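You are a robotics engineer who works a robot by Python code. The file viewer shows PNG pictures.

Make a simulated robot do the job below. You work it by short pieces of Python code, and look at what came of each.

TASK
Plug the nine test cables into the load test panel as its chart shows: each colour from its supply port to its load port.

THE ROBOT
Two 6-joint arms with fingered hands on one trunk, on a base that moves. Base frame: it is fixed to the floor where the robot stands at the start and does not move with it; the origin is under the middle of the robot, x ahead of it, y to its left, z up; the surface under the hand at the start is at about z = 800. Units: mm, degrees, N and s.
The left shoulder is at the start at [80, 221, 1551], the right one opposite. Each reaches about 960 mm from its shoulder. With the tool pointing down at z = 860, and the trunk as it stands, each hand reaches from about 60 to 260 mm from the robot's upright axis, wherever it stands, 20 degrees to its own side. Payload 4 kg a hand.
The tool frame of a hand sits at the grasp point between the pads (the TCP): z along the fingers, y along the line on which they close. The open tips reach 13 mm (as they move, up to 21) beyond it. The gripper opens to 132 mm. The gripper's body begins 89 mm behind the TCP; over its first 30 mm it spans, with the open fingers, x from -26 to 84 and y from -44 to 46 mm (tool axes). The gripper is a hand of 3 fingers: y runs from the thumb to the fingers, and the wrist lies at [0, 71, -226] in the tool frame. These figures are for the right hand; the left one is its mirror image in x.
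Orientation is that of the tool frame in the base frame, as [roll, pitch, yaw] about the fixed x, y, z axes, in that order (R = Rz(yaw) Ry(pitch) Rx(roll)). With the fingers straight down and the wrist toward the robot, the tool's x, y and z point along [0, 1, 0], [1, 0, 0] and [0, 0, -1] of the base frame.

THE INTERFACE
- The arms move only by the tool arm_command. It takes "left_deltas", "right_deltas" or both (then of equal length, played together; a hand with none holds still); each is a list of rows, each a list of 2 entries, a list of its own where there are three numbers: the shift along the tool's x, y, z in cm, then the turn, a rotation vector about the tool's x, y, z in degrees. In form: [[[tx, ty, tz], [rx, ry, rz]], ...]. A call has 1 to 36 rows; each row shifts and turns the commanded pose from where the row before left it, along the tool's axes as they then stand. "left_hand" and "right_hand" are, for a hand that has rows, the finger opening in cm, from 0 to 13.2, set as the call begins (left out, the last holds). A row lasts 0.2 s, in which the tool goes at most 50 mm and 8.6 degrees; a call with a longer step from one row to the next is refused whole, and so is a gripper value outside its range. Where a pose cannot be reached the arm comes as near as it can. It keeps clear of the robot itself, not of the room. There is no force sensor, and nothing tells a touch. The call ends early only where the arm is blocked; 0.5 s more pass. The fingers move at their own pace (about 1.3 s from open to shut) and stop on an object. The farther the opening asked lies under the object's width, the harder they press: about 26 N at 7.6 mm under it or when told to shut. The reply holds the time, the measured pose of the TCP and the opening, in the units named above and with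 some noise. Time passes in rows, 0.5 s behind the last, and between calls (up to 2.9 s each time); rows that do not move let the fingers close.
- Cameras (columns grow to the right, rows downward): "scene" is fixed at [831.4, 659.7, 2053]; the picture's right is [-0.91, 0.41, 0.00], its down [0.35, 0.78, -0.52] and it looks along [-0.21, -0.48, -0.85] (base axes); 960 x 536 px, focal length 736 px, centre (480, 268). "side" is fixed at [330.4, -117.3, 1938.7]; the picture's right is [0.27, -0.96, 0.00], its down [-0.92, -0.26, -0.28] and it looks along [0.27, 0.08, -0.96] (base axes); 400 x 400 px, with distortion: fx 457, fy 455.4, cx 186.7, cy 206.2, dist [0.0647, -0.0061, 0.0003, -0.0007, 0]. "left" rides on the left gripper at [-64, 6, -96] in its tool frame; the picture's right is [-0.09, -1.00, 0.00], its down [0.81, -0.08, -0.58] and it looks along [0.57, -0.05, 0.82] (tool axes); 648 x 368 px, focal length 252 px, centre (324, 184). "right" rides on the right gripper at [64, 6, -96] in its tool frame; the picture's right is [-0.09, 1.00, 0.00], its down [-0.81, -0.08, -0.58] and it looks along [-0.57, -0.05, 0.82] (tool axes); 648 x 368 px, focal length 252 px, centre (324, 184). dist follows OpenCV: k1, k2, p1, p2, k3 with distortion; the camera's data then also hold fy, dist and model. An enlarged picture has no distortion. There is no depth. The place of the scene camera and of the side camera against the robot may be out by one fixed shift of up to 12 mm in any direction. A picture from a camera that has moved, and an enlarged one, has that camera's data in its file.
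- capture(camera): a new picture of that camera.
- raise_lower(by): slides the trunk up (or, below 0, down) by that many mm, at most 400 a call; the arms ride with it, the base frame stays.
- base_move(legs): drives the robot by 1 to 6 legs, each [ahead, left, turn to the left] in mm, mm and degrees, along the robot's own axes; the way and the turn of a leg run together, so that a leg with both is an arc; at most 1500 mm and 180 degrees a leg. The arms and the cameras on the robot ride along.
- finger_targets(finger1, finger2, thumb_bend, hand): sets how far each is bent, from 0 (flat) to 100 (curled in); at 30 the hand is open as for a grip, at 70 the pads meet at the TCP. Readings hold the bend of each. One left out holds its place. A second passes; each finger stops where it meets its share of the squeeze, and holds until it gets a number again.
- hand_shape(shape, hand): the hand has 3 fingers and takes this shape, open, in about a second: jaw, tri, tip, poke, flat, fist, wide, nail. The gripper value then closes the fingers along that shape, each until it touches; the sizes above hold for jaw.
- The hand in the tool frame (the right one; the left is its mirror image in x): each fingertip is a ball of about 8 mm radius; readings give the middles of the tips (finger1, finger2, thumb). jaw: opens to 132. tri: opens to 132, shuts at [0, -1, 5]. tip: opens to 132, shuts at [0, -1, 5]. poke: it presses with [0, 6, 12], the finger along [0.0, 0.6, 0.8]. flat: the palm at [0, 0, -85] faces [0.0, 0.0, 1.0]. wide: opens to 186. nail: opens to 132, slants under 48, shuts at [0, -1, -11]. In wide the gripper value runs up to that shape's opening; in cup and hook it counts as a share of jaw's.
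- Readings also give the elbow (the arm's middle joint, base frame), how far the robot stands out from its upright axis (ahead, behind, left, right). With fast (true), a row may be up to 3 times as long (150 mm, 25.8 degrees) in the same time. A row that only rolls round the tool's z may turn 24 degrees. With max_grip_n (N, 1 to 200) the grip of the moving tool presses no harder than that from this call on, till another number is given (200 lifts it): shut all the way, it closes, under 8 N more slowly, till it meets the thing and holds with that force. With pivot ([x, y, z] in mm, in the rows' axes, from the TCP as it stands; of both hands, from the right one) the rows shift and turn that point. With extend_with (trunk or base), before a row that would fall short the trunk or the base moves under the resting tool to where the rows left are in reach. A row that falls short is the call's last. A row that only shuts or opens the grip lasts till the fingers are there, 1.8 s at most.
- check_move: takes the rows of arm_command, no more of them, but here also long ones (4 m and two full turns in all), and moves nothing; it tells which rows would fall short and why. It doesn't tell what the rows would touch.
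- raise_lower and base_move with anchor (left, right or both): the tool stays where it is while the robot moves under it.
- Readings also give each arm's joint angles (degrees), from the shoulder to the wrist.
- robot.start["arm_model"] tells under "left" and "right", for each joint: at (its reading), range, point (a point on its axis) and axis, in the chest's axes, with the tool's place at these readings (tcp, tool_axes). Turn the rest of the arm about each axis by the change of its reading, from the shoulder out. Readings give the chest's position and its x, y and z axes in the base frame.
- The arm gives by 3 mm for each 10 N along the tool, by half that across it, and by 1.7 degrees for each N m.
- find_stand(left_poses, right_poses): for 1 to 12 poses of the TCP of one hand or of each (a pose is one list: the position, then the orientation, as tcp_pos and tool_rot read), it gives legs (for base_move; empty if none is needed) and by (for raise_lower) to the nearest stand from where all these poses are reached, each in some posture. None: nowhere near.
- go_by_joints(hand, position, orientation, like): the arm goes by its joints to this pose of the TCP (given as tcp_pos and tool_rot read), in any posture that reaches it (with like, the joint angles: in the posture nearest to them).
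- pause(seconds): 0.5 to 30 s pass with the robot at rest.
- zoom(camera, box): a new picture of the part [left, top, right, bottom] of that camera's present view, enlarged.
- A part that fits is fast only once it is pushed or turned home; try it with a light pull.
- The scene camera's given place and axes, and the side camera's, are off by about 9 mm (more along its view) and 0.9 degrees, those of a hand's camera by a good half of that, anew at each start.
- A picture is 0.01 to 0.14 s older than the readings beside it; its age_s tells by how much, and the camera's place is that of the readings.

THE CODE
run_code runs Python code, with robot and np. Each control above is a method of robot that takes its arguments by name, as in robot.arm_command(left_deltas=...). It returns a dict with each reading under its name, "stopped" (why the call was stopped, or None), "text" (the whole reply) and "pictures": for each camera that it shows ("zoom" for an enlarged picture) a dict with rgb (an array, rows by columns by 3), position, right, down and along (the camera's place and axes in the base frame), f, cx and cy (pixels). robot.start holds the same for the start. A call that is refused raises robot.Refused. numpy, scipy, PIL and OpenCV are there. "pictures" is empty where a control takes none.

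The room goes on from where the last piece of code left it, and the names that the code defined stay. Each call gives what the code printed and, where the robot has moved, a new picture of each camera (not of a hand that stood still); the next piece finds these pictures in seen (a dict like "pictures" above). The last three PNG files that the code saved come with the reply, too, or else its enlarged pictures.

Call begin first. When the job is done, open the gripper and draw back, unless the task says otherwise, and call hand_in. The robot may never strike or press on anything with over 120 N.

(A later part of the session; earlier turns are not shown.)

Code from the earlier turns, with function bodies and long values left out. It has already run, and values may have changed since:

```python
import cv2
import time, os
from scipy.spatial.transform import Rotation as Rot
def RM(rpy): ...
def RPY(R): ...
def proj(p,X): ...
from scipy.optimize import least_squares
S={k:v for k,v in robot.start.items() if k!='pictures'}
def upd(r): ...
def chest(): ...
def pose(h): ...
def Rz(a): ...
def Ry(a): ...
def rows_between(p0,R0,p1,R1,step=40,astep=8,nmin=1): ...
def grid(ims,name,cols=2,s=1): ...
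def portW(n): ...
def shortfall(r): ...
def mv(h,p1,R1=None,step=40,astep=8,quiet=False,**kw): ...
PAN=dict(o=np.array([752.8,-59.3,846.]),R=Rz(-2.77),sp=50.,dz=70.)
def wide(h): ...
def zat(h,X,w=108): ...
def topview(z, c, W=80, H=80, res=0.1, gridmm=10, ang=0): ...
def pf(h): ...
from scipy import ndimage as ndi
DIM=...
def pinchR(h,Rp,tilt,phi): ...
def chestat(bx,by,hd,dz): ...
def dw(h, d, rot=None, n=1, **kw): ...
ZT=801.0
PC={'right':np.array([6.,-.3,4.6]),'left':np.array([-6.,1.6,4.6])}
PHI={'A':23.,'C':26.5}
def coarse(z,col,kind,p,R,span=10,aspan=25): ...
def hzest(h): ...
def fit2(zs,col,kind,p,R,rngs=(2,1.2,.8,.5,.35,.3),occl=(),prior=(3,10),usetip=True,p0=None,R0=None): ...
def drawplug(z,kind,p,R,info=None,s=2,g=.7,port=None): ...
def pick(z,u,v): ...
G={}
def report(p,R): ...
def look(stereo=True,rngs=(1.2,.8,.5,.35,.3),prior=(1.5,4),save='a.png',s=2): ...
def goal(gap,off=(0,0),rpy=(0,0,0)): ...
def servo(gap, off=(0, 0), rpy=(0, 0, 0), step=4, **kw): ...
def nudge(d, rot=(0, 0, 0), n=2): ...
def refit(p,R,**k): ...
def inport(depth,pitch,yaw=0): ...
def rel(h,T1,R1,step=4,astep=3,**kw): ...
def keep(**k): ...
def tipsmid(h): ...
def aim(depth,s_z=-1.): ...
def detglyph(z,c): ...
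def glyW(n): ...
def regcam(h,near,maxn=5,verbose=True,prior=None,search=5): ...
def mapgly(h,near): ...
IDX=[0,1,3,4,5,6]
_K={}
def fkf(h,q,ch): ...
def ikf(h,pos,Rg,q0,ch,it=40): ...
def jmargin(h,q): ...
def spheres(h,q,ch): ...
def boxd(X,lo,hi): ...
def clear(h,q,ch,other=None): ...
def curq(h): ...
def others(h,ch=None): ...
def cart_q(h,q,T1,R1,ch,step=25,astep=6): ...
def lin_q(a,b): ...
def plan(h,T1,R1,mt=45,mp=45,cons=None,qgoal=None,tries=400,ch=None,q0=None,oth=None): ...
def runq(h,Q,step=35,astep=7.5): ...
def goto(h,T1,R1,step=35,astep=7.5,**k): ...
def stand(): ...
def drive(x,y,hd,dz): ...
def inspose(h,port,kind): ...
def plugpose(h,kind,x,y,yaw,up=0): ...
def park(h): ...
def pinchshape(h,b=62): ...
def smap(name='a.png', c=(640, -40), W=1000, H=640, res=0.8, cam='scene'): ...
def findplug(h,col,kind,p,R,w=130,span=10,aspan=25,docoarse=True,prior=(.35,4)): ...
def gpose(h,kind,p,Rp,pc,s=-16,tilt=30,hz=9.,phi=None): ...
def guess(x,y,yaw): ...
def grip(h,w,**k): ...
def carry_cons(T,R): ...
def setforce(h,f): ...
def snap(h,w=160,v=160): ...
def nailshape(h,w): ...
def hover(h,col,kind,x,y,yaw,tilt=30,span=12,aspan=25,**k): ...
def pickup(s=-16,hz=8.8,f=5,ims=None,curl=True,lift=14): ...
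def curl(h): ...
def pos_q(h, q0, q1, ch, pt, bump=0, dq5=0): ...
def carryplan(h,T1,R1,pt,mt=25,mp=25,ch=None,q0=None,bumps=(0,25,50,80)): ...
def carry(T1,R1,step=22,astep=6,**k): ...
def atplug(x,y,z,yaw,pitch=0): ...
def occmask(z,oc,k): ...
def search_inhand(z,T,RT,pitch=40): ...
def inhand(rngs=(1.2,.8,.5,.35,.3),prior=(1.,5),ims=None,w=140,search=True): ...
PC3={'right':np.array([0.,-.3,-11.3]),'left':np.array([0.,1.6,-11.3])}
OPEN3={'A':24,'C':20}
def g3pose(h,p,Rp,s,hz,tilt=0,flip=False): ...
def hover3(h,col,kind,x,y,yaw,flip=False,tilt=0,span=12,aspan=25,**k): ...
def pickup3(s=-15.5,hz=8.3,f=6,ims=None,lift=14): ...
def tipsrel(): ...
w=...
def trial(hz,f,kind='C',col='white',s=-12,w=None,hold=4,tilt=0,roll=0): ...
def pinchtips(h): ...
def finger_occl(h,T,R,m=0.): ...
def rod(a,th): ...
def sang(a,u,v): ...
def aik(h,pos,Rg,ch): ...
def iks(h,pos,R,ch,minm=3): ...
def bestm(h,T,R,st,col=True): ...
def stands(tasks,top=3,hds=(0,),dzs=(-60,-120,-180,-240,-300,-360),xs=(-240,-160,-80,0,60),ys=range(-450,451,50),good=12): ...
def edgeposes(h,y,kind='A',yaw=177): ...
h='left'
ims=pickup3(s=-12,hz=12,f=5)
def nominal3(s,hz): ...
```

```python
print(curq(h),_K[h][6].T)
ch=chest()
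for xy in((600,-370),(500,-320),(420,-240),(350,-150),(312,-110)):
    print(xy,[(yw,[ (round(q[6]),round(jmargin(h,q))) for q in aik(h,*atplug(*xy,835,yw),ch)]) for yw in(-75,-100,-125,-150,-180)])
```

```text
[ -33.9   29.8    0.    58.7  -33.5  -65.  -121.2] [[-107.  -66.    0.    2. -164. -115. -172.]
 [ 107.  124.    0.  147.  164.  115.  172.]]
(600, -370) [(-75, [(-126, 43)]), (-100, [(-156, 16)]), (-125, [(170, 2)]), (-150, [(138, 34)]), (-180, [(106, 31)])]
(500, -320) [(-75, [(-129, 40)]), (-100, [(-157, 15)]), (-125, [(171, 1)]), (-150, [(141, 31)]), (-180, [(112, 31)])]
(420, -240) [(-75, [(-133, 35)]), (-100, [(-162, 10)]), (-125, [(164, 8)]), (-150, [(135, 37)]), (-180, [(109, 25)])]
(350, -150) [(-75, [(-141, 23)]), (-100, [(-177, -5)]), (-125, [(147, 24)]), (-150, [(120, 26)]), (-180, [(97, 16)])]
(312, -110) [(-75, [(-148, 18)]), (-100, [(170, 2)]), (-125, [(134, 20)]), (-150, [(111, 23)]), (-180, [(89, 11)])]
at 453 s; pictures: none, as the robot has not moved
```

```python
src13=r'''
def nominal3(s,hz):
    h=G['h'];p0=np.array([0,0,ZT+DIM[G['kind']]['H']/2]);T,R=g3pose(h,p0,np.eye(3),s,hz,0,G['flip'])
    G['pt'],G['Rt']=R.T@(p0-T),R.T
def wpath(W,ds=20,da=6):
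    W=np.array(W,float);out=[W[0]]
    for a,b in zip(W,W[1:]):
        n=int(max(1,np.ceil(np.linalg.norm(b[:3]-a[:3])/ds),np.ceil(np.abs(b[3:]-a[3:]).max()/da)));out+=[a+(b-a)*i/n for i in range(1,n+1)]
    return out
def wtool(w,pt,Rt):
    R=Rz(w[3])@Ry(w[4] if len(w)>4 else 0)@Rt.T;return np.array(w[:3])-R@pt,R
def wcheck(h,W,pt,Rt,ch,col=False,ds=40,da=15):
    q0=None;m=99
    for w in wpath(W,ds,da):
        s=aik(h,*wtool(w,pt,Rt),ch)
        if not s: return -99
        q=s[0];m=min(m,jmargin(h,q))
        if q0 is not None and np.abs(q-q0).max()>90: return -50
        if m<0: return m
        if col and min(clear(h,q,ch)[1:3])<3: return -10
        q0=q
    return m
def grip3(h,kind,flip,s=-12,hz=11.5):
    p0=np.array([0,0,ZT+DIM[kind]['H']/2]);T,R=g3pose(h,p0,np.eye(3),s,hz,0,flip);return R.T@(p0-T),R.T
def options(W,kind,top=4,hands=('left','right'),flips=(False,True),dzs=(-60,-150,-240),xs=(-160,-80,0,60),ys=range(-450,451,50),good=12,extra=None):
    s0=stand();out=[]
    C=[tuple(np.round(s0))]+[(x,y,0,dz) for dz in dzs for x in xs for y in ys if not(x>0 and abs(y+10)>140)]
    for i,st in enumerate(C):
        ch=chestat(*st)
        for h in hands:
            for fl in flips:
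                pt,Rt=grip3(h,kind,fl);m=wcheck(h,W,pt,Rt,ch,ds=200,da=45)
                if m>3 and extra: m=min([m]+[bestm(h,T,R,st,False) for T,R in extra(h)])
                if m>3: out.append((min(m,good)+3*(i==0)-np.abs(np.array(st)-s0).sum()/100-2*fl,h,fl,st,m))
    res=[]
    for sc,h,fl,st,m in sorted(out,key=lambda o:-o[0]):
        if sum(r[0]==h and r[1]==fl for r in res)>=2: continue
        if wcheck(h,W,*grip3(h,kind,fl),chestat(*st),True)>3: res.append((h,fl,tuple(int(v) for v in st),round(m)))
        if len(res)>=top:break
    return res
def follow(W,ds=18,da=6):
    h=G['h'];T,R=pose(h);p=T+R@G['pt'];Rp=R@G['Rt'];y0=np.degrees(np.arctan2(Rp[1,0],Rp[0,0]));y0+=360*round((W[0][3]-y0)/360)
    W=[list(w)+[0]*(5-len(w)) for w in W];W=[[*p,y0,RPY(Rp)[1]]]+W
    m=wcheck(h,W,G['pt'],G['Rt'],chest(),True)
    if m<.5: raise RuntimeError('path not free %.0f'%m)
    L=[(T,R)]+[wtool(w,G['pt'],G['Rt']) for w in wpath(W,ds,da)[1:]];L2=[L[0]]
    rows=[]
    for a,b in zip(L,L[1:]): rows+=list(rows_between(*a,*b,step=30,astep=8))
    for i in range(0,len(rows),36):
        r=upd(robot.arm_command(**{h+'_deltas':rows[i:i+36]}))
        if r['stopped'] or shortfall(r): raise RuntimeError(str((r['stopped'],shortfall(r))))
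def setdown(gap=.8,up=30):
    h=G['h'];T,R=pose(h);z=(T+R@(G['pt']+G['Rt']@[-12,0,0]))[2]-ZT-DIM[G['kind']]['H']/2
    dw(h,[0,0,gap-z],n=int(max(2,np.ceil(abs(z)/6))));T,R=pose(h);G['p'],G['R']=T+R@G['pt'],R@G['Rt']
    grip(h,OPEN3[G['kind']]+2,max_grip_n=200);dw(h,[0,0,up],n=3)
'''
open('move.py','w').write(src13);exec(src13)
setdown()
W=[(618,-384,805,-73),(610,-380,835,-75),(500,-320,840,-115),(350,-150,835,-180),(300,-110,805,-185)]
print(options(W,'C'))
```

```text
[]
at 457 s; pictures: scene, left, side
```

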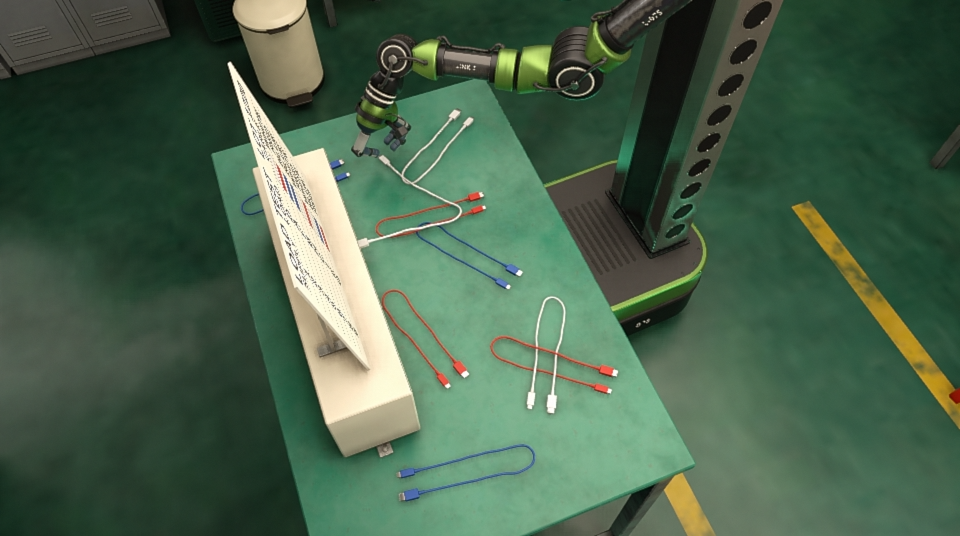

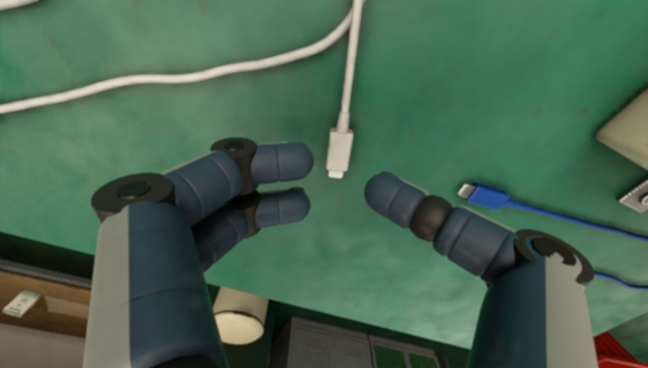

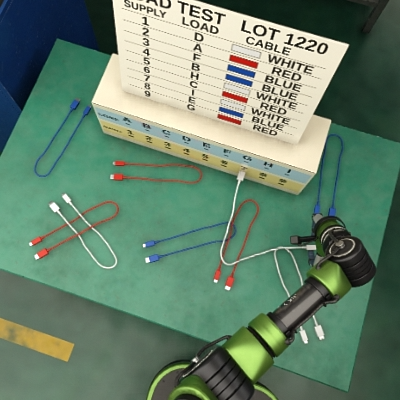

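```python
for st in[(0,-300,0,-150),(0,-100,0,-150),(0,100,0,-100),(-100,-300,0,-100)]:
  ch=chestat(*st)
  for hh in('left','right'):
    for fl in(False,True):
        pt,Rt=grip3(hh,'C',fl)
        print(st,hh,fl,[[ (np.round(q[[1,3,5,6]]).astype(int).tolist(),round(jmargin(hh,q))) for q in aik(hh,*wtool(w,pt,Rt),ch)] for w in (W[0],W[2],W[4])])
```

```text
(0, -300, 0, -150) left False [[([32, 52, -61, -118], 27)], [([5, 96, -62, -176], -4)], [([-22, 116, -102, 82], 13)]]
(0, -300, 0, -150) left True [[], [([28, 64, -132, 4], -17)], [([-21, 115, -106, -78], 9)]]
(0, -300, 0, -150) right False [[], [([23, 72, -121, 56], -6)], [([4, 92, -61, 147], 25)]]
(0, -300, 0, -150) right True [[([16, 76, -52, 178], -6)], [([8, 92, -79, -121], 36)], [([26, 62, -124, -26], -9)]]
(0, -100, 0, -150) left False [[], [([26, 67, -57, -152], 20)], [([-14, 110, -77, 117], 37)]]
(0, -100, 0, -150) left True [[], [], [([-1, 97, -124, -53], -9)]]
(0, -100, 0, -150) right False [[([43, 31, -112, -21], 3)], [([17, 80, -134, 32], -19)], [([-18, 113, -72, 123], 34)]]
(0, -100, 0, -150) right True [[([14, 78, -57, 149], 23)], [([-3, 105, -68, -147], 25)], [([-2, 99, -128, -47], -13)]]
(0, 100, 0, -100) left False [[], [], [([9, 77, -57, 132], 37)]]
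(0, 100, 0, -100) left True [[], [], [([32, 43, -110, -30], 5)]]
(0, 100, 0, -100) right False [[], [([26, 58, -125, 1], -10)], [([-22, 108, -93, 80], 22)]]
(0, 100, 0, -100) right True [[([29, 47, -53, 117], 22)], [([2, 92, -54, -178], -6)], [([-19, 106, -102, -69], 13)]]
(-100, -300, 0, -100) left False [[], [([20, 68, -48, 178], -6)], [([-6, 94, -96, 80], 19)]]
(-100, -300, 0, -100) left True [[], [], [([-6, 94, -97, -80], 18)]]
(-100, -300, 0, -100) right False [[], [], [([15, 69, -55, 130], 35)]]
(-100, -300, 0, -100) right True [[([46, 17, -23, 170], -8)], [([23, 63, -64, -118], 38)], []]
at 457 s; pictures: none, as the robot has not moved
```

```python
src14=r'''
def pos_path(h,q0,q1,ch,pt,via=(),dq5=0,ease=1.):
    def X(q): T,R,P,A=fkf(h,q,ch);return T+R@pt,P,A
    V=np.array([X(q0)[0],*via,X(q1)[0]],float);cum=np.r_[0,np.cumsum(np.linalg.norm(np.diff(V,axis=0),axis=1)+1e-6)]
    n=int(max(2,np.abs(q1-q0).max()/4,cum[-1]/15));Q=[q0];q=q0.copy()
    for i in range(1,n+1):
        t=i/n;q=q.copy();q[4:]=(q0+(q1-q0)*t**ease)[4:];q[5]+=dq5*np.sin(np.pi*t);g=np.array([np.interp(t*cum[-1],cum,V[:,k]) for k in range(3)])
        for k in range(12):
            x,P,A=X(q);e=g-x
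            if np.linalg.norm(e)<.1:break
            J=np.cross(A[:3],x-P[:3]).T;d=np.degrees(J.T@np.linalg.solve(J@J.T+100*np.eye(3),e));q[[0,1,3]]+=d*min(1,10/np.abs(d).max())
        else: return None
        Q.append(q)
    return Q
def level_path(h,q0,q1,ch,pt,Rt,via=(),turn=None,ease=1.,jm=4):
    # plug point follows the polyline, heading goes evenly, the plug stays as level as the joints allow
    def X(q): T,R,P,A=fkf(h,q,ch);return T+R@pt,R@Rt,P,A
    a,Ra,_,_=X(q0);b,Rb,_,_=X(q1);ea,eb=np.array(RPY(Ra)),np.array(RPY(Rb));d=(eb-ea+180)%360-180
    if turn is not None: d[2]+=360*round((turn-d[2])/360)
    V=np.array([a,*via,b],float);cum=np.r_[0,np.cumsum(np.linalg.norm(np.diff(V,axis=0),axis=1)+1e-6)]
    n=int(max(2,np.abs(d).max()/4,cum[-1]/15));Q=[q0];q=q0.copy();rg=_K[h][6];tl=0
    lo=np.minimum(rg[:,0]+jm,np.minimum(q0,q1))[IDX];hi=np.maximum(rg[:,1]-jm,np.maximum(q0,q1))[IDX];lo[2]=min(27,q0[3],q1[3]);hi[4]=max(-22,q0[5],q1[5])
    for i in range(1,n+1):
        t=i/n;q=q.copy();g=np.array([np.interp(t*cum[-1],cum,V[:,k]) for k in range(3)]);Rg=RM(ea+d*t**ease)
        for k in range(30):
            x,Rp,P,A=X(q);e=np.r_[g-x,40*cv2.Rodrigues(Rg@Rp.T)[0].ravel()];J=np.vstack([np.cross(A,x-P).T,40*A.T]);free=np.ones(6,bool)
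            for _ in range(3):
                Jf=J*free;s=np.degrees(np.linalg.solve(Jf.T@Jf+np.eye(6)*10,Jf.T@e));bad=free&(((q[IDX]<=lo+1e-6)&(s<0))|((q[IDX]>=hi-1e-6)&(s>0)))
                if not bad.any():break
                free&=~bad
            q[IDX]=np.clip(q[IDX]+s*min(1,10/max(1e-9,np.abs(s).max())),lo,hi)
            if np.abs(s).max()<.03:break
        err=np.degrees(np.linalg.norm(e[3:])/40);tl=max(tl,err)
        if np.linalg.norm(e[:3])>3 or err>40 or np.abs(q-Q[-1]).max()>25: return None,99
        Q.append(q)
    if np.abs(Q[-1]-q1).max()>3: return None,99
    Q[-1]=q1;return Q,tl
def pathfree(h,Q,ch,oth=None,mt=20,mp=15):
    c0=clear(h,Q[0],ch,oth);c1=clear(h,Q[-1],ch,oth);lim=[min(m,c0[i]-4,c1[i]-4) for i,m in enumerate((mt,mp,20))]
    return min(c0[1:3]+c1[1:3])>0 and all(all(np.array(clear(h,q,ch,oth)[:3])>lim) for q in Q)
def options(a,b,kind,via=(),top=4,hands=('left','right'),flips=(False,True),dzs=(0,-60,-120,-180,-240),xs=(-160,-80,0,60),ys=range(-450,451,50),good=12,extra=None,up=25):
    s0=stand();out=[];H=ZT+DIM[kind]['H']/2
    C=[tuple(np.round(s0))]+[(x,y,0,dz) for dz in dzs for x in xs for y in ys if not(x>0 and abs(y+10)>140)]
    for i,st in enumerate(C):
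        ch=chestat(*st)
        for h in hands:
            for fl in flips:
                pt,Rt=grip3(h,kind,fl);m=99;qs=[]
                for w,z in((a,0),(b,0),(a,45),(b,up)):
                    s=aik(h,*wtool((w[0],w[1],H+z,w[2]),pt,Rt),ch);m=min(m,jmargin(h,s[0])) if s else -9
                    if m<3:break
                    qs.append(s[0])
                if m<3 or abs((qs[1][6]-qs[0][6])*(1 if h=='left' else -1)-(b[2]-a[2]))>170: continue
                if extra: m=min([m]+[bestm(h,T,R,st,False) for T,R in extra(h)])
                if m>3: out.append((min(m,good)+3*(i==0)-np.abs(np.array(st)-s0).sum()/100-2*fl,h,fl,st,m,qs))
    res=[];tried={}
    for sc,h,fl,st,m,qs in sorted(out,key=lambda o:-o[0]):
        tried[h,fl]=tried.get((h,fl),0)+1
        if sum(r[0]==h and r[1]==fl for r in res)>=2 or tried[h,fl]>12: continue
        ch=chestat(*st);Q,tl=level_path(h,qs[2],qs[3],ch,*grip3(h,kind,fl),via,b[2]-a[2])
        if Q is not None and pathfree(h,Q,ch) and min(clear(h,qs[0],ch)[1:3])>2: res.append((h,fl,tuple(int(v) for v in st),round(m),round(tl)))
        if len(res)>=top:break
    return res
def haul(T1,R1,via=(),turn=None,step=20,astep=6,ease=1.,**k):
    h=G['h'];ch=chest();g=iks(h,T1,R1,ch,1)
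    if not g: raise RuntimeError('no IK')
    Q,tl=level_path(h,curq(h),g[0],ch,G['pt'],G['Rt'],via,turn,ease)
    if Q is None or not pathfree(h,Q,ch,others(h,ch),**k): raise RuntimeError('no path')
    if not runq(h,Q,step,astep): raise RuntimeError('move fell short')
    T,R=pose(h)
    if np.linalg.norm(T-T1)>2.5 or np.degrees(Rot.from_matrix(R.T@R1).magnitude())>.7: mv(h,T1,R1,quiet=True)
'''
open('move2.py','w').write(src14);exec(src14)
t0=time.time();print(options((618,-384,-73),(300,-110,-185),'C',via=[(480,-300,845)]),time.time()-t0)
```

```text
[] 1.8131625652313232
at 457 s; pictures: none, as the robot has not moved
```

```python
a=(618,-384,-73);b=(300,-110,-185)
for st in[(0,-100,0,-150),(0,-100,0,-120),(0,-150,0,-120),(0,-150,0,-60),(60,-100,0,-60),(0,-200,0,-120)]:
    ch=chestat(*st);pt,Rt=grip3('right','C',False);qs=[]
    for w,z in((a,0),(b,0),(a,45),(b,25)):
        s=aik('right',*wtool((w[0],w[1],804+z,w[2]),pt,Rt),ch);qs.append(s[0] if s else None)
    print(st,[None if q is None else round(jmargin('right',q)) for q in qs])
    if all(q is not None for q in qs):
        Q,tl=level_path('right',qs[2],qs[3],ch,pt,Rt,[(480,-300,845)],-112);print('  ',Q is not None,tl,[np.round(clear('right',q,ch)[:3]) for q in qs])
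```

```text
(0, -100, 0, -150) [3, 34, -8, 30]
   False 99 [array([-10.,  20., 433.]), array([-10., 350., 104.]), array([ 31.,  53., 433.]), array([ 11., 350., 104.])]
(0, -100, 0, -120) [None, 39, -1, 35]
(0, -150, 0, -120) [None, 43, -2, 39]
(0, -150, 0, -60) [None, 36, None, 39]
(60, -100, 0, -60) [0, 33, 1, 37]
   True 14.334814990337362 [array([-10.,  20., 375.]), array([-10., 350.,  44.]), array([ 31.,  53., 375.]), array([ 11., 350.,  44.])]
(0, -200, 0, -120) [None, 37, -2, 35]
at 457 s; pictures: none, as the robot has not moved
```

```python
for m_ in((400,-290,-103),(450,-290,-103),(380,-250,-100)):
    print(m_,options(a,m_,'C',hands=('left',),flips=(False,),top=1),options(m_,b,'C'))
```

```text
(400, -290, -103) [('left', False, (0, -300, 0, -153), 17, 0)] [('right', False, (0, -300, 0, 0), 11, 0), ('right', False, (0, -400, 0, -60), 9, 0), ('right', True, (-80, -150, 0, 0), 13, 0), ('right', True, (-80, -100, 0, 0), 13, 0)]
(450, -290, -103) [('left', False, (0, -300, 0, -153), 12, 0)] [('right', True, (-80, -150, 0, 0), 13, 0), ('right', False, (0, -450, 0, -120), 8, 0), ('right', True, (-80, -100, 0, 0), 13, 0), ('right', False, (0, -250, 0, 0), 8, 0)]
(380, -250, -100) [('left', False, (0, -300, 0, -153), 16, 0)] [('right', False, (0, -300, 0, 0), 12, 0), ('right', False, (0, -400, 0, -60), 12, 0), ('right', True, (-80, -150, 0, 0), 13, 0), ('left', False, (0, -450, 0, 0), 9, 0)]
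at 457 s; pictures: none, as the robot has not moved
```

```python
src15=r'''
HZ3={'C':12.,'A':13.2}
def held(h,kind):
    w=np.mean([upd(robot.pause(seconds=.5))[h+'_grip_width'] for i in range(2)]);return w
def take(h,col,kind,x,y,yaw,flip=False,ims=None,hz=None,s=-12,lat=0,force=15,span=12,aspan=25,op=None,lift=20,**k):
    ims=[] if ims is None else ims;G['grip']=None;op=op or OPEN3[kind];hz=hz or HZ3[kind]
    p,Rp=guess(x,y,yaw);T,R=g3pose(h,p,Rp,-14,48,0,flip)
    if S[h+'_shape']!='nail':
        goto(h,T+[0,0,50],R,**k);nailshape(h,op+6)
    goto(h,T,R,**k);grip(h,op,max_grip_n=200)
    p,Rp,z,inf=findplug(h,col,kind,p,Rp,span=span,aspan=aspan,w=150);G.update(tilt=0,flip=flip)
    if inf['inl']<45: ims.append(drawplug(z,kind,p,Rp,inf,s=1));grid(ims,'a.png',2);raise RuntimeError('poor fit')
    rel(h,*g3pose(h,G['p'],G['R'],s,21,0,flip,lat),step=12,astep=5)
    findplug(h,col,kind,G['p'],G['R'],docoarse=False,w=150);ims.append(drawplug(G['z'],kind,G['p'],G['R'],G['inf'],s=1))
    if G['inf']['inl']<35: grid(ims,'a.png',2);raise RuntimeError('poor fit')
    rel(h,*g3pose(h,G['p'],G['R'],s,hz,0,flip,lat),step=3)
    he=(hzest(h)+pose(h)[1]@(PC3[h]-PC[h]))[2]-ZT
    grip(h,0,max_grip_n=5);w0=S[h+'_grip_width']
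    dw(h,[0,0,6],n=2);setforce(h,force);dw(h,[0,0,lift-6],n=2)
    nominal3(s,hz-.7);w=held(h,kind);print(' hz %.1f width %.1f -> %.1f'%(he,w0,w));ims.append(snap(h,180,175))
    if w<(2 if kind=='C' else 4): grid(ims,'a.png',2);raise RuntimeError('not held')
    return ims
def bring(x,y,yaw,via=(),turn=None,up=22,pitch=0,**k):
    haul(*atplug(x,y,ZT+DIM[G['kind']]['H']/2+up,yaw,pitch),via=via,turn=turn,**k);w=held(G['h'],G['kind']);print(' width %.1f'%w)
    if w<(2 if G['kind']=='C' else 4): raise RuntimeError('lost')
'''
open('move3.py','w').write(src15);exec(src15)
ims=take('left','white','C',614,-373,-73)
bring(400,-285,-103,via=[(520,-340,845)])
ims.append(snap('left',180,175))
setdown()
findplug('left','white','C',G['p'],G['R'],span=20,aspan=30,w=180);ims.append(drawplug(G['z'],'C',G['p'],G['R'],G['inf'],s=1))
grid(ims,'a.png',2)
```

```text
plug [ 619.75 -384.7   804.25] [  1.14   4.69 -72.92] score 0.94 119 111 0.033 low -0.1
 plug [ 620.   -384.42  804.24] [ -0.46   2.57 -73.16] score 0.00 107 102 0.034 low 0.0
 hz 12.6 width 3.5 -> 2.5
 width 2.4
 plug [ 398.78 -285.92  804.32] [   0.44   -0.35 -118.72] score 0.89 117 104 0.038 low -0.1
at 475 s; pictures: scene, left, side, a.png
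```

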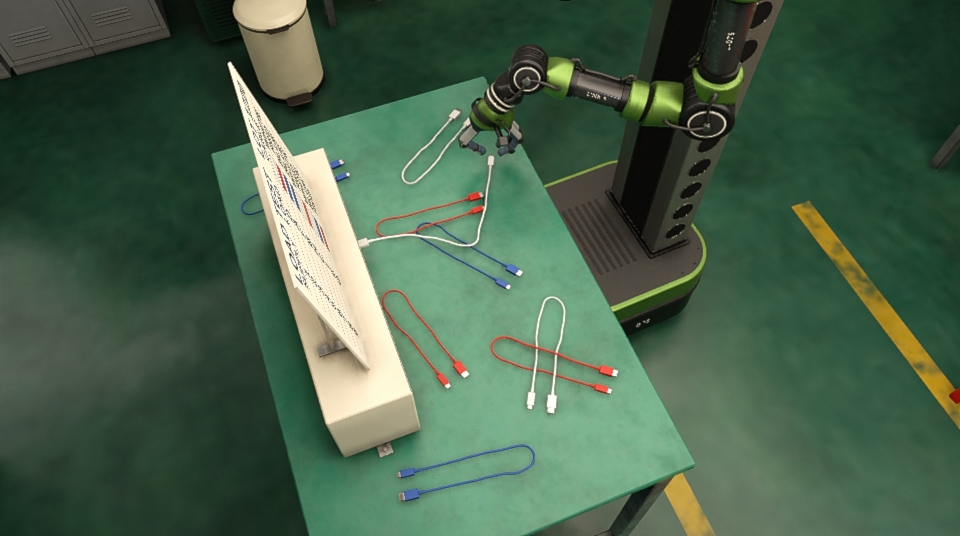

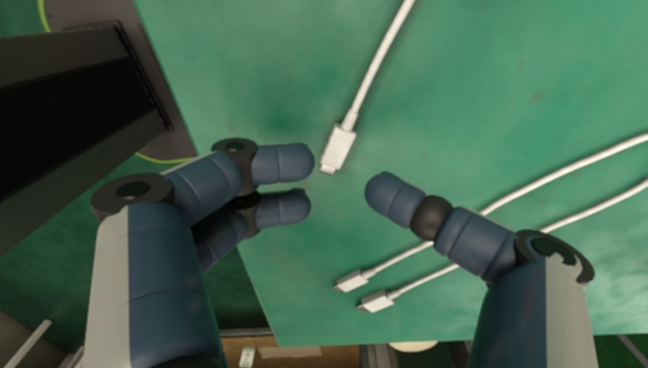

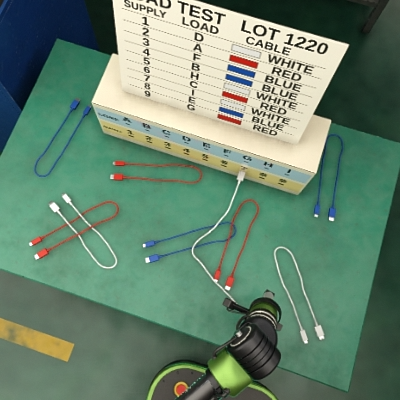

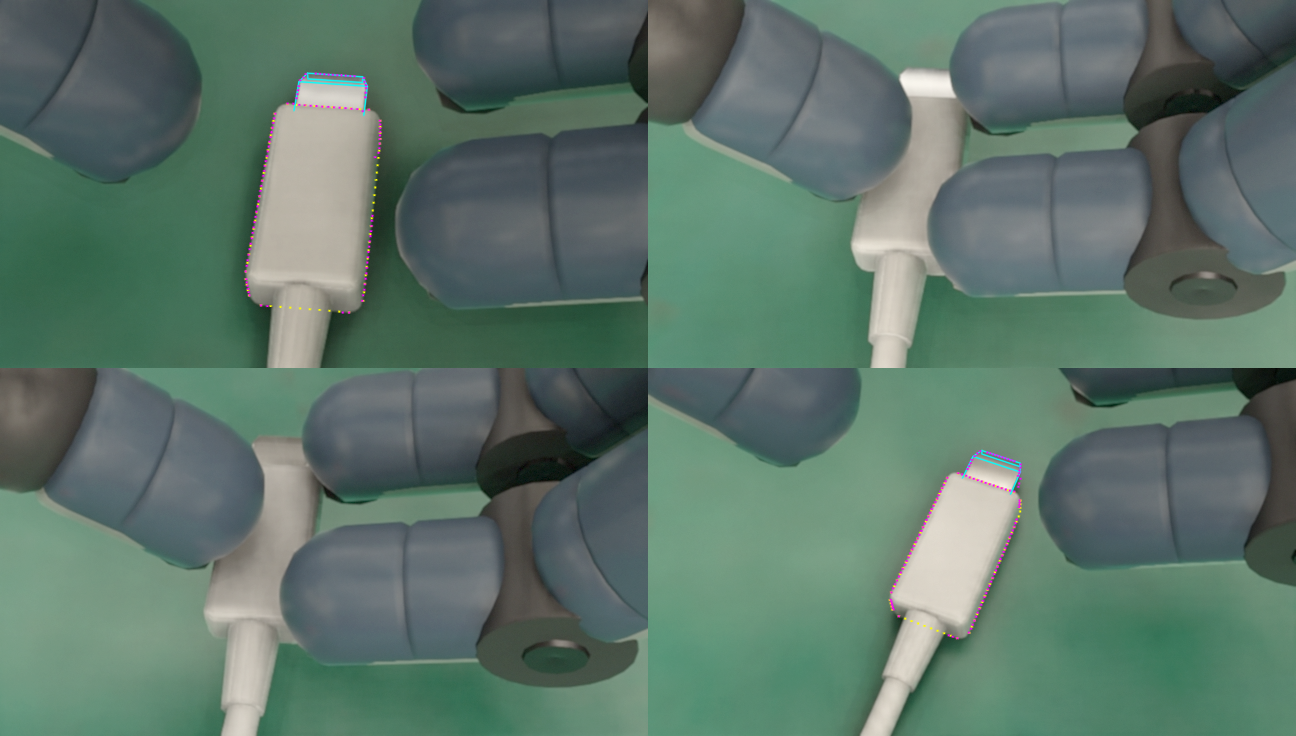

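```python
def edgefit(h,y0,y1,xc,span=35,show=False):
    w=wide(h);P=[]
    for y in np.arange(y0,y1,5.):
        xs=np.arange(xc+span,xc-span,-.25);X=np.c_[xs,np.full(len(xs),y),np.full(len(xs),ZT)];uv=(proj(w,X)-.5).astype(np.float32)
        if uv.min()<2 or uv[:,0].max()>645 or uv[:,1].max()>365: continue
        c=cv2.remap(w['rgb'].astype(np.float32),uv[None,:,0],uv[None,:,1],cv2.INTER_LINEAR)[0];g=c[:,1]
        if not(c[:20,1]>c[:20,0]*1.15).all() or g[:20].mean()<80: continue
        d=ndi.gaussian_filter1d(g,2,order=1);i=d.argmin()
        if 12<i<len(xs)-12 and g[i+10]<.7*g[i-10]: P.append((y,xs[i]))
    P=np.array(P);s=least_squares(lambda k:k[0]+k[1]*P[:,0]-P[:,1],[xc,0],loss='cauchy',f_scale=.5)
    print(len(P),s.x,'yaw %.2f'%-np.degrees(np.arctan(s.x[1])),np.round(s.fun,1));return s.x
edgefit('left',-480,-150,318)
print(options((399,-286,-119),(310,-110,-185),'C',top=6))
grid([topview(wide('left'),[340,-290,ZT],W=200,H=200,res=.3)],'a.png',1)
```

```text
42 [337.44   0.05] yaw -2.96 [ -0.1  -0.1   0.1   0.2   0.2   0.2   0.2  -0.1   0.2  -0.   -0.   -0.   -0.   -0.    0.    0.    0.    0.   -0.2   0.    0.1   0.1  -0.2  -0.2  -0.2  -0.2
  -0.4  -5.4 -17.4 -22.9   0.   -0.2   0.    0.    0.    0.    0.1   0.1   0.3   0.3   0.1  -0.4]
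[('right', False, (0, -300, 0, 0), 16, 0), ('right', False, (0, -350, 0, -60), 12, 0), ('left', False, (0, -400, 0, 0), 13, 0), ('left', False, (0, -450, 0, 0), 12, 0), ('right', True, (-80, -150, 0, 0), 13, 0), ('right', True, (-80, -100, 0, 0), 14, 0)]
at 475 s; pictures: a.png
```

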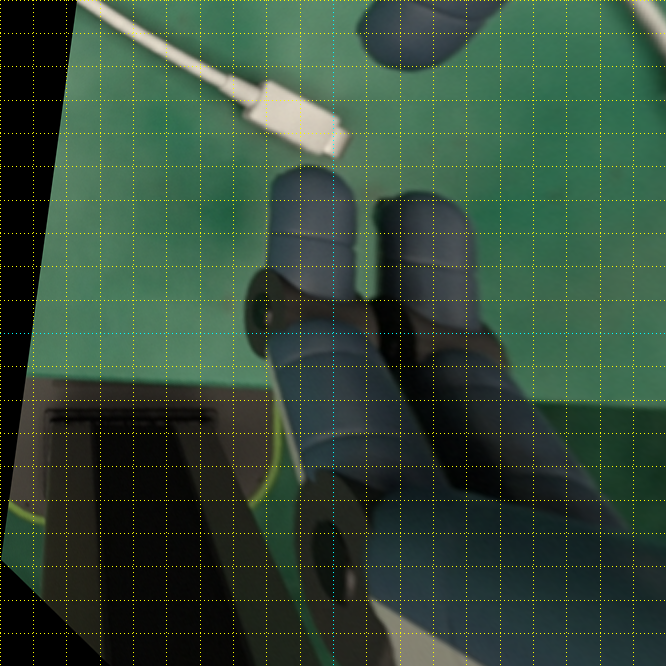

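```python
EDGE=lambda y:337.44+.0517*y
dw('left',[0,0,50],n=2);park('left');drive(0,-300,0,0)
ims=take('right','white','C',404.6,-275.4,-118.7)
y=-115;bring(EDGE(y)-24,y,-183,via=[(350,-200,840)])
ims.append(snap('right',180,175))
setdown()
ims.append(snap('right',240,150))
grid(ims,'a.png',2)
```

```text
stand [  -0.2 -299.5    0.    -2.1]
 plug [ 399.75 -284.42  804.54] [   2.09    0.2  -118.61] score 0.91 119 112 0.037 low 0.1
 plug [ 400.05 -283.66  804.37] [   1.56    0.31 -118.75] score 0.00 118 109 0.039 low 0.0
 hz 12.7 width 3.2 -> 2.4
 width 2.4
at 505 s; pictures: scene, right, left, side, a.png
```

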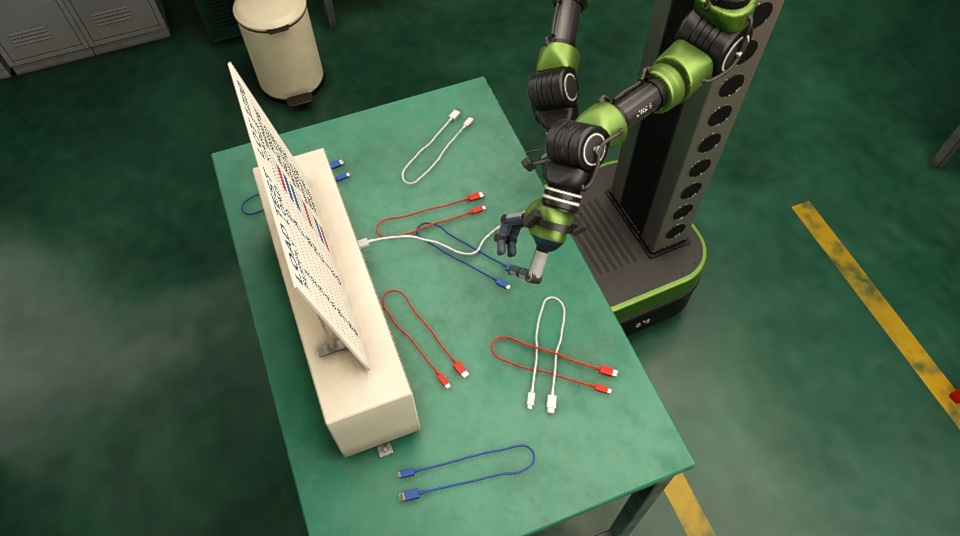

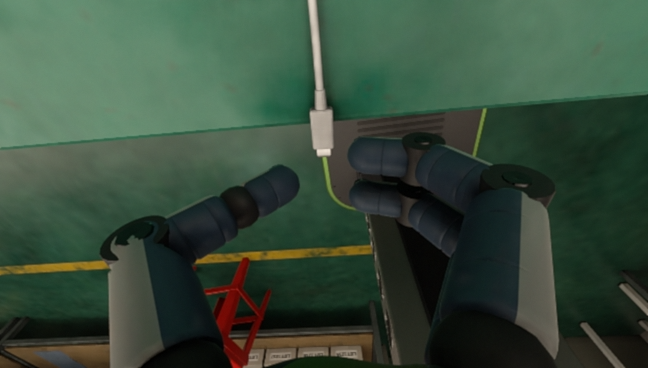

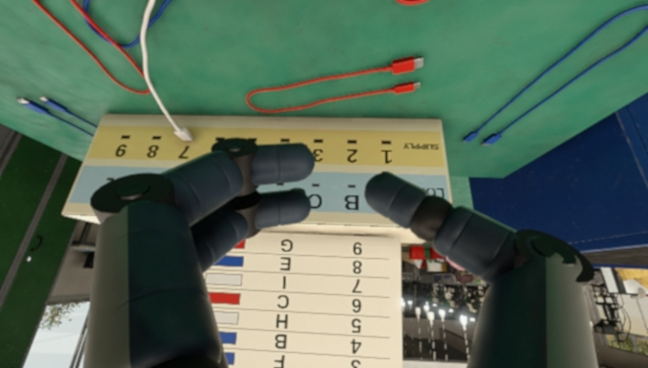

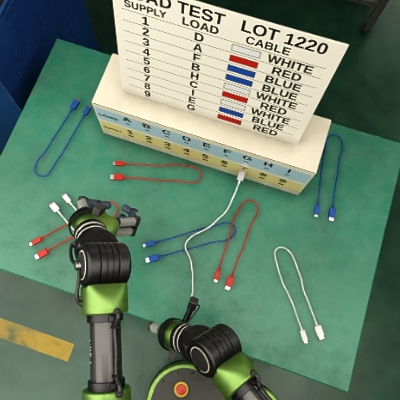

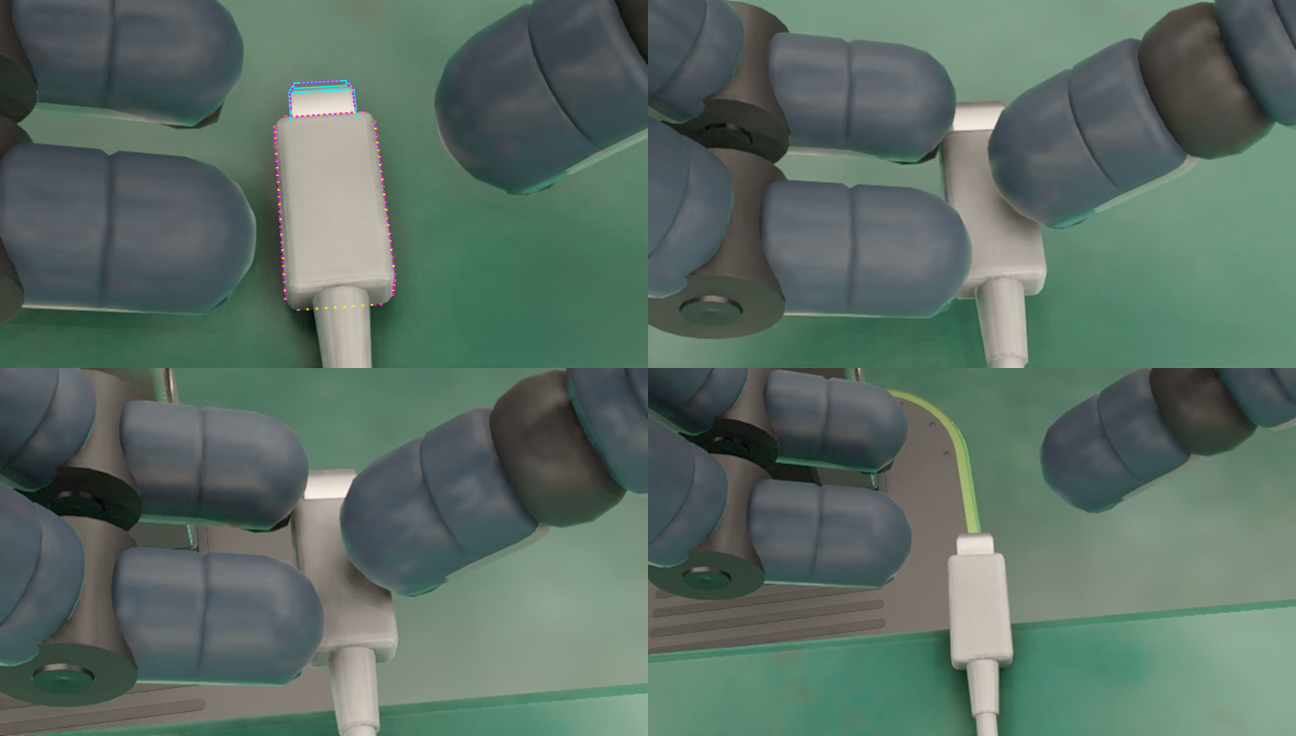

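```python
src16=r'''
def findfree(h,col,kind,p,R,w=150,docoarse=True,span=12,aspan=25,pitches=(0,6,14,24),prior=(2.,8)):
    z=zat(h,p+R@[-10,0,0],w);oc=finger_occl(h,*z['T'],m=1);C=[(p,R)]
    if docoarse:
        C=[];yaw=RPY(R)[2]
        for pt in pitches:
            Rp=Rz(yaw)@Ry(pt);rear=p+R@[-24,0,0];rear[2]=ZT+DIM[kind]['H']/2-pt*.06
            sc,p1,R1=coarse(z,col,kind,rear+Rp@[24,0,0],Rp,span,aspan);C.append((p1,R1))
    best=None
    for p1,R1 in C:
        p2,R2,inf=fit2([z],col,kind,p1,R1,rngs=(2,1.2,.8,.5,.35,.3),occl=oc,prior=prior)
        if best is None or inf['inl']>best[2]['inl']: best=(p2,R2,inf)
    p,R,inf=best;rear=p+R@[-24,0,0]
    print(' plug',p,RPY(R),inf['n'],inf['inl'],inf['rms'],'rear: beyond edge %.1f, above table %.1f'%(EDGE(rear[1])-rear[0],rear[2]-ZT),'sd',inf['sd'])
    G.update(h=h,col=col,kind=kind,p=p,R=R,T=z['T'][0],RT=z['T'][1],z=z,inf=inf)
    return drawplug(z,kind,p,R,inf,s=1)
def pinchpose(h,kind,p,Rp,s=-15,dz=-1.,tilt=32,up=0,lat=0):
    R=pinchR(h,Rp,tilt,PHI[kind]);return p+Rp@[s,lat,dz]-R@PC[h]-R[:,2]*up,R
def edgeplug(y,kind,over=1,yaw=177): return np.array([EDGE(y)-24-over,y,ZT+DIM[kind]['H']/2]),Rz(yaw)
def portpose(h,port,gap=0,**k):
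    kind='A' if port.isdigit() else 'C';return pinchpose(h,kind,portW(port)-PAN['R'][:,0]*gap,PAN['R'],**k)
'''
open('move4.py','w').write(src16);exec(src16)
im=findfree('right','white','C',G['p'],G['R']);grid([im],'a.png',1)
PL={'W2c':(G['p'].copy(),G['R'].copy())}
print(inspose('right','9','A'),portpose('right','9',s=-17))
for y in(-220,-260,-300):
    print(y,options((466,-198,175),(EDGE(y)-25,y,177),'A',extra=lambda h:[pinchpose(h,'A',*edgeplug(y,'A')),pinchpose(h,'A',*edgeplug(y,'A'),up=40),portpose(h,'9'),portpose(h,'9',50)]))
```

```text
plug [ 318.01 -115.85  805.23] [ -0.55   1.57 174.89] 115 113 0.042 rear: beyond edge -10.6, above table 4.9 sd [0.19 0.06 0.36 1.19 0.71 0.15]
(array([ 725.27, -260.02,  852.86]), array([[-0.76,  0.38,  0.53],
       [ 0.43,  0.9 , -0.03],
       [-0.49,  0.21, -0.85]])) (array([ 728.27, -260.16,  851.86]), array([[-0.76,  0.38,  0.53],
       [ 0.43,  0.9 , -0.03],
       [-0.49,  0.21, -0.85]]))
-220 [('left', False, (0, -250, 0, -180), 13, 0), ('left', False, (0, -350, 0, -120), 11, 0), ('right', False, (60, -150, 0, -60), 23, 0), ('right', False, (0, -150, 0, -120), 17, 0)]
-260 [('left', False, (0, -350, 0, -120), 15, 0), ('left', False, (0, -300, 0, -180), 12, 0), ('right', False, (0, -250, 0, -180), 14, 0), ('right', False, (60, -150, 0, -60), 23, 0)]
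-300 [('left', False, (0, -350, 0, -120), 15, 0), ('left', False, (0, -300, 0, -180), 13, 0), ('right', False, (0, -250, 0, -180), 14, 0), ('right', False, (60, -150, 0, -60), 20, 0)]
at 505 s; pictures: a.png
```

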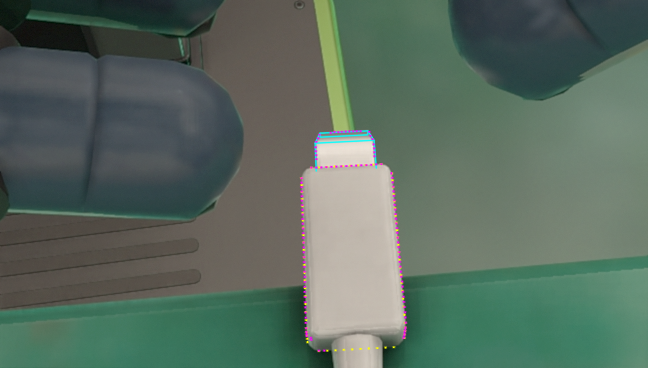

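```python
dw('right',[0,0,50],n=2);drive(0,-150,0,-120)
ims=take('right','red','A',478,-199,175,op=22)
grid(ims,'a.png',2)
```

```text
stand [   2.  -151.9   -0.1 -119.9]
 plug [ 465.62 -198.97  804.79] [  0.05   0.47 175.09] score 0.93 142 123 0.044 low -0.2
 plug [ 465.21 -198.77  804.78] [ -0.61   0.91 175.22] score 0.00 142 109 0.055 low -0.2
 hz 14.1 width 7.4 -> 6.5
at 521 s; pictures: scene, right, left, side, a.png
```

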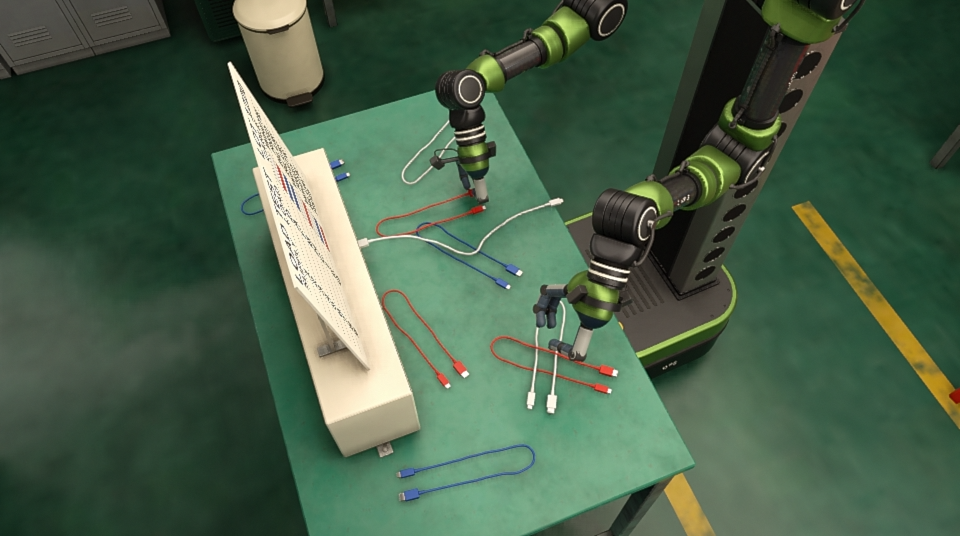

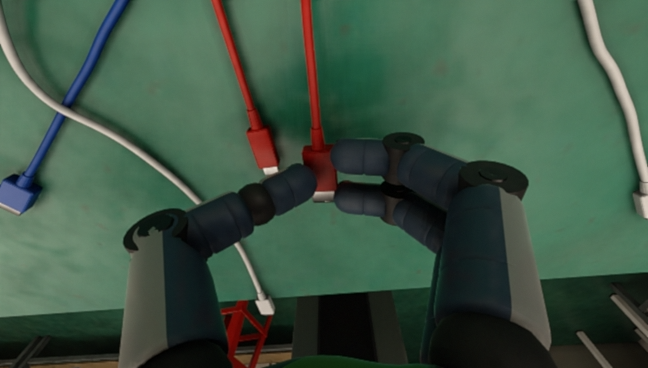

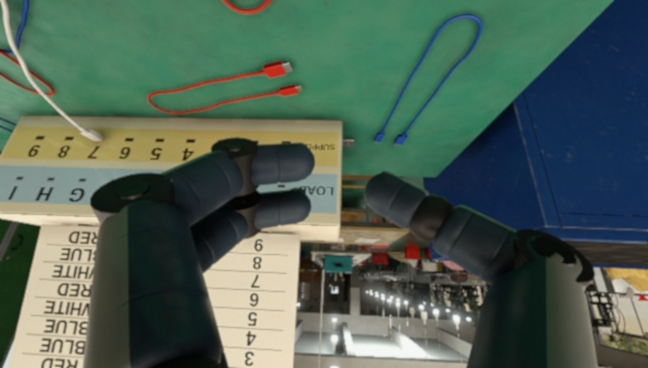

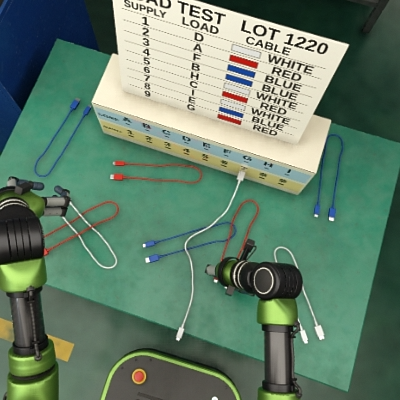

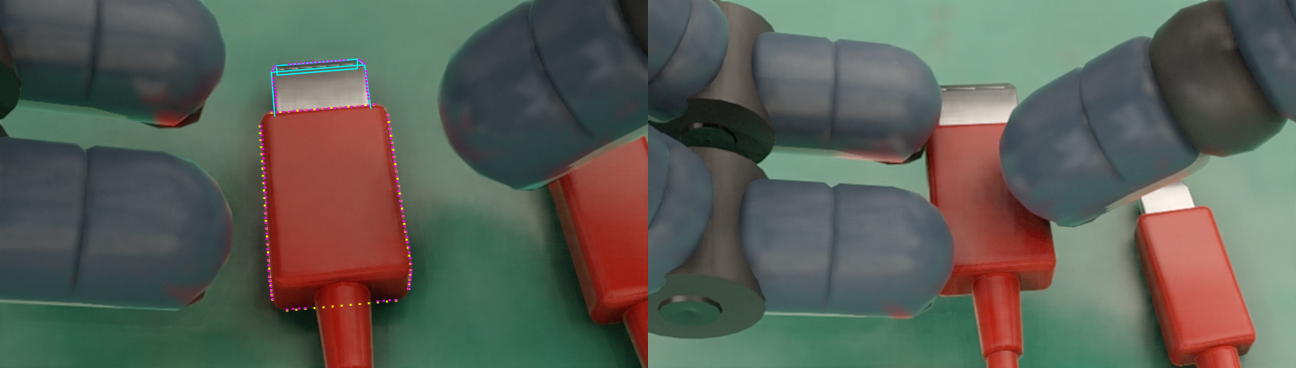

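```python
y=-262;bring(EDGE(y)-36,y,177,up=8,via=[(380,-240,828)])
mv('right',*atplug(EDGE(y)-27,y,ZT+4+3,177),step=6,quiet=True)
setdown(up=30)
im=findfree('right','red','A',G['p'],G['R']);grid([im,snap('right',300,150)],'a.png',2)
```

```text
width 6.5
 plug [ 295.92 -256.79  797.65] [  1.67  12.64 167.53] 140 135 0.044 rear: beyond edge 5.1, above table 1.9 sd [0.17 0.05 0.3  0.6  0.32 0.12]
at 528 s; pictures: scene, right, side, a.png
```

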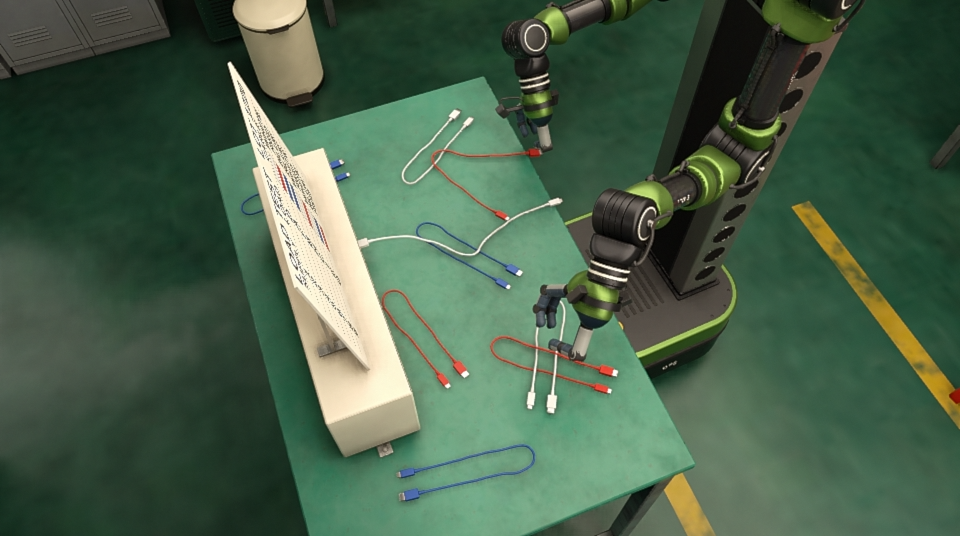

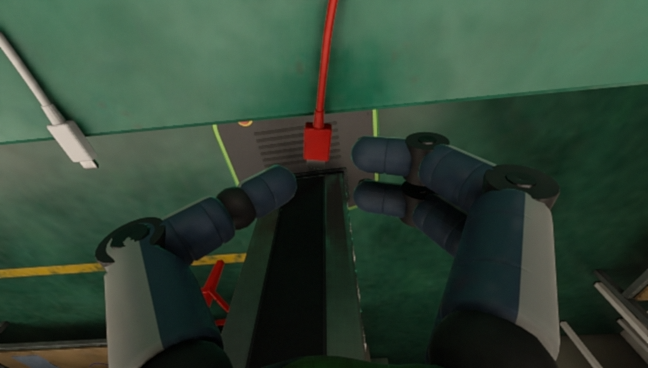

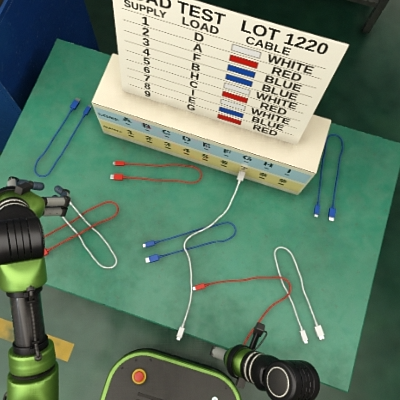

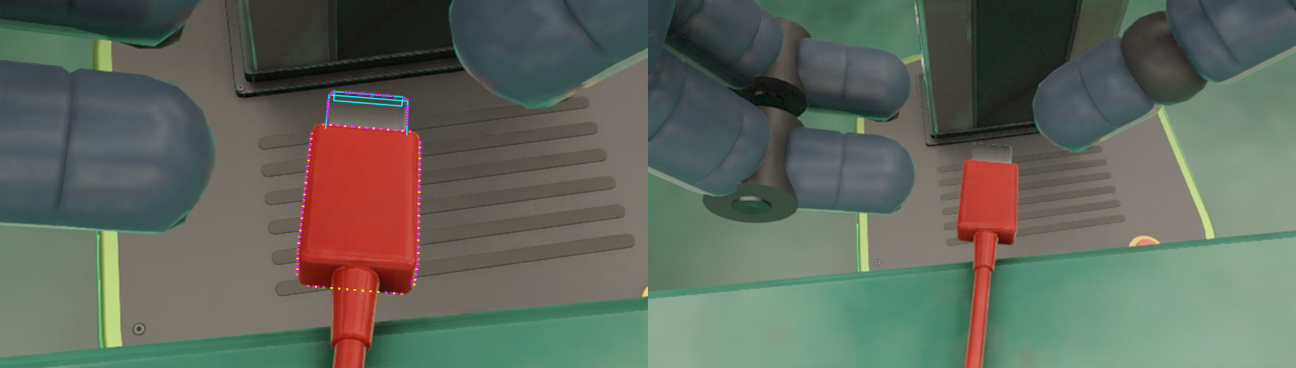

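```python
h='right';dw(h,[0,0,35],n=2)
pinchshape(h,62);curl(h);pf(h)
p,Rp=G['p'].copy(),G['R'].copy()
goto(h,*pinchpose(h,'A',p,Rp,up=28))
ims=[findfree(h,'red','A',p,Rp,docoarse=False,w=140)]
rel(h,*pinchpose(h,'A',G['p'],G['R'],s=-16,up=0),step=7,astep=4)
ims.append(findfree(h,'red','A',G['p'],G['R'],docoarse=False,w=140,prior=(1,5)))
G['pt'],G['Rt']=G['RT'].T@(G['p']-G['T']),G['RT'].T@G['R'];tipsrel()
grid(ims,'a.png',2)
```

```text
[62.0, 100.0, 62.0] [[11.9, 22.5, 6.3], [-12.2, -22.6, -44.2], [-0.2, -23.1, 4.0]] 31.1 fingers
 plug [ 296.46 -257.18  798.55] [  1.63  12.19 167.24] 124 124 0.044 rear: beyond edge 4.5, above table 2.6 sd [0.23 0.11 0.25 0.49 0.22 0.19]
 plug [ 296.4  -257.14  798.44] [  1.43  11.95 167.  ] 109 107 0.044 rear: beyond edge 4.6, above table 2.4 sd [0.29 0.14 0.28 0.53 0.25 0.21]
 tips in plug frame [-18.6   20.75   7.73] [-24.97 -22.14   8.27] [62.0, 100.0, 63.0]
at 536 s; pictures: scene, right, side, a.png
```

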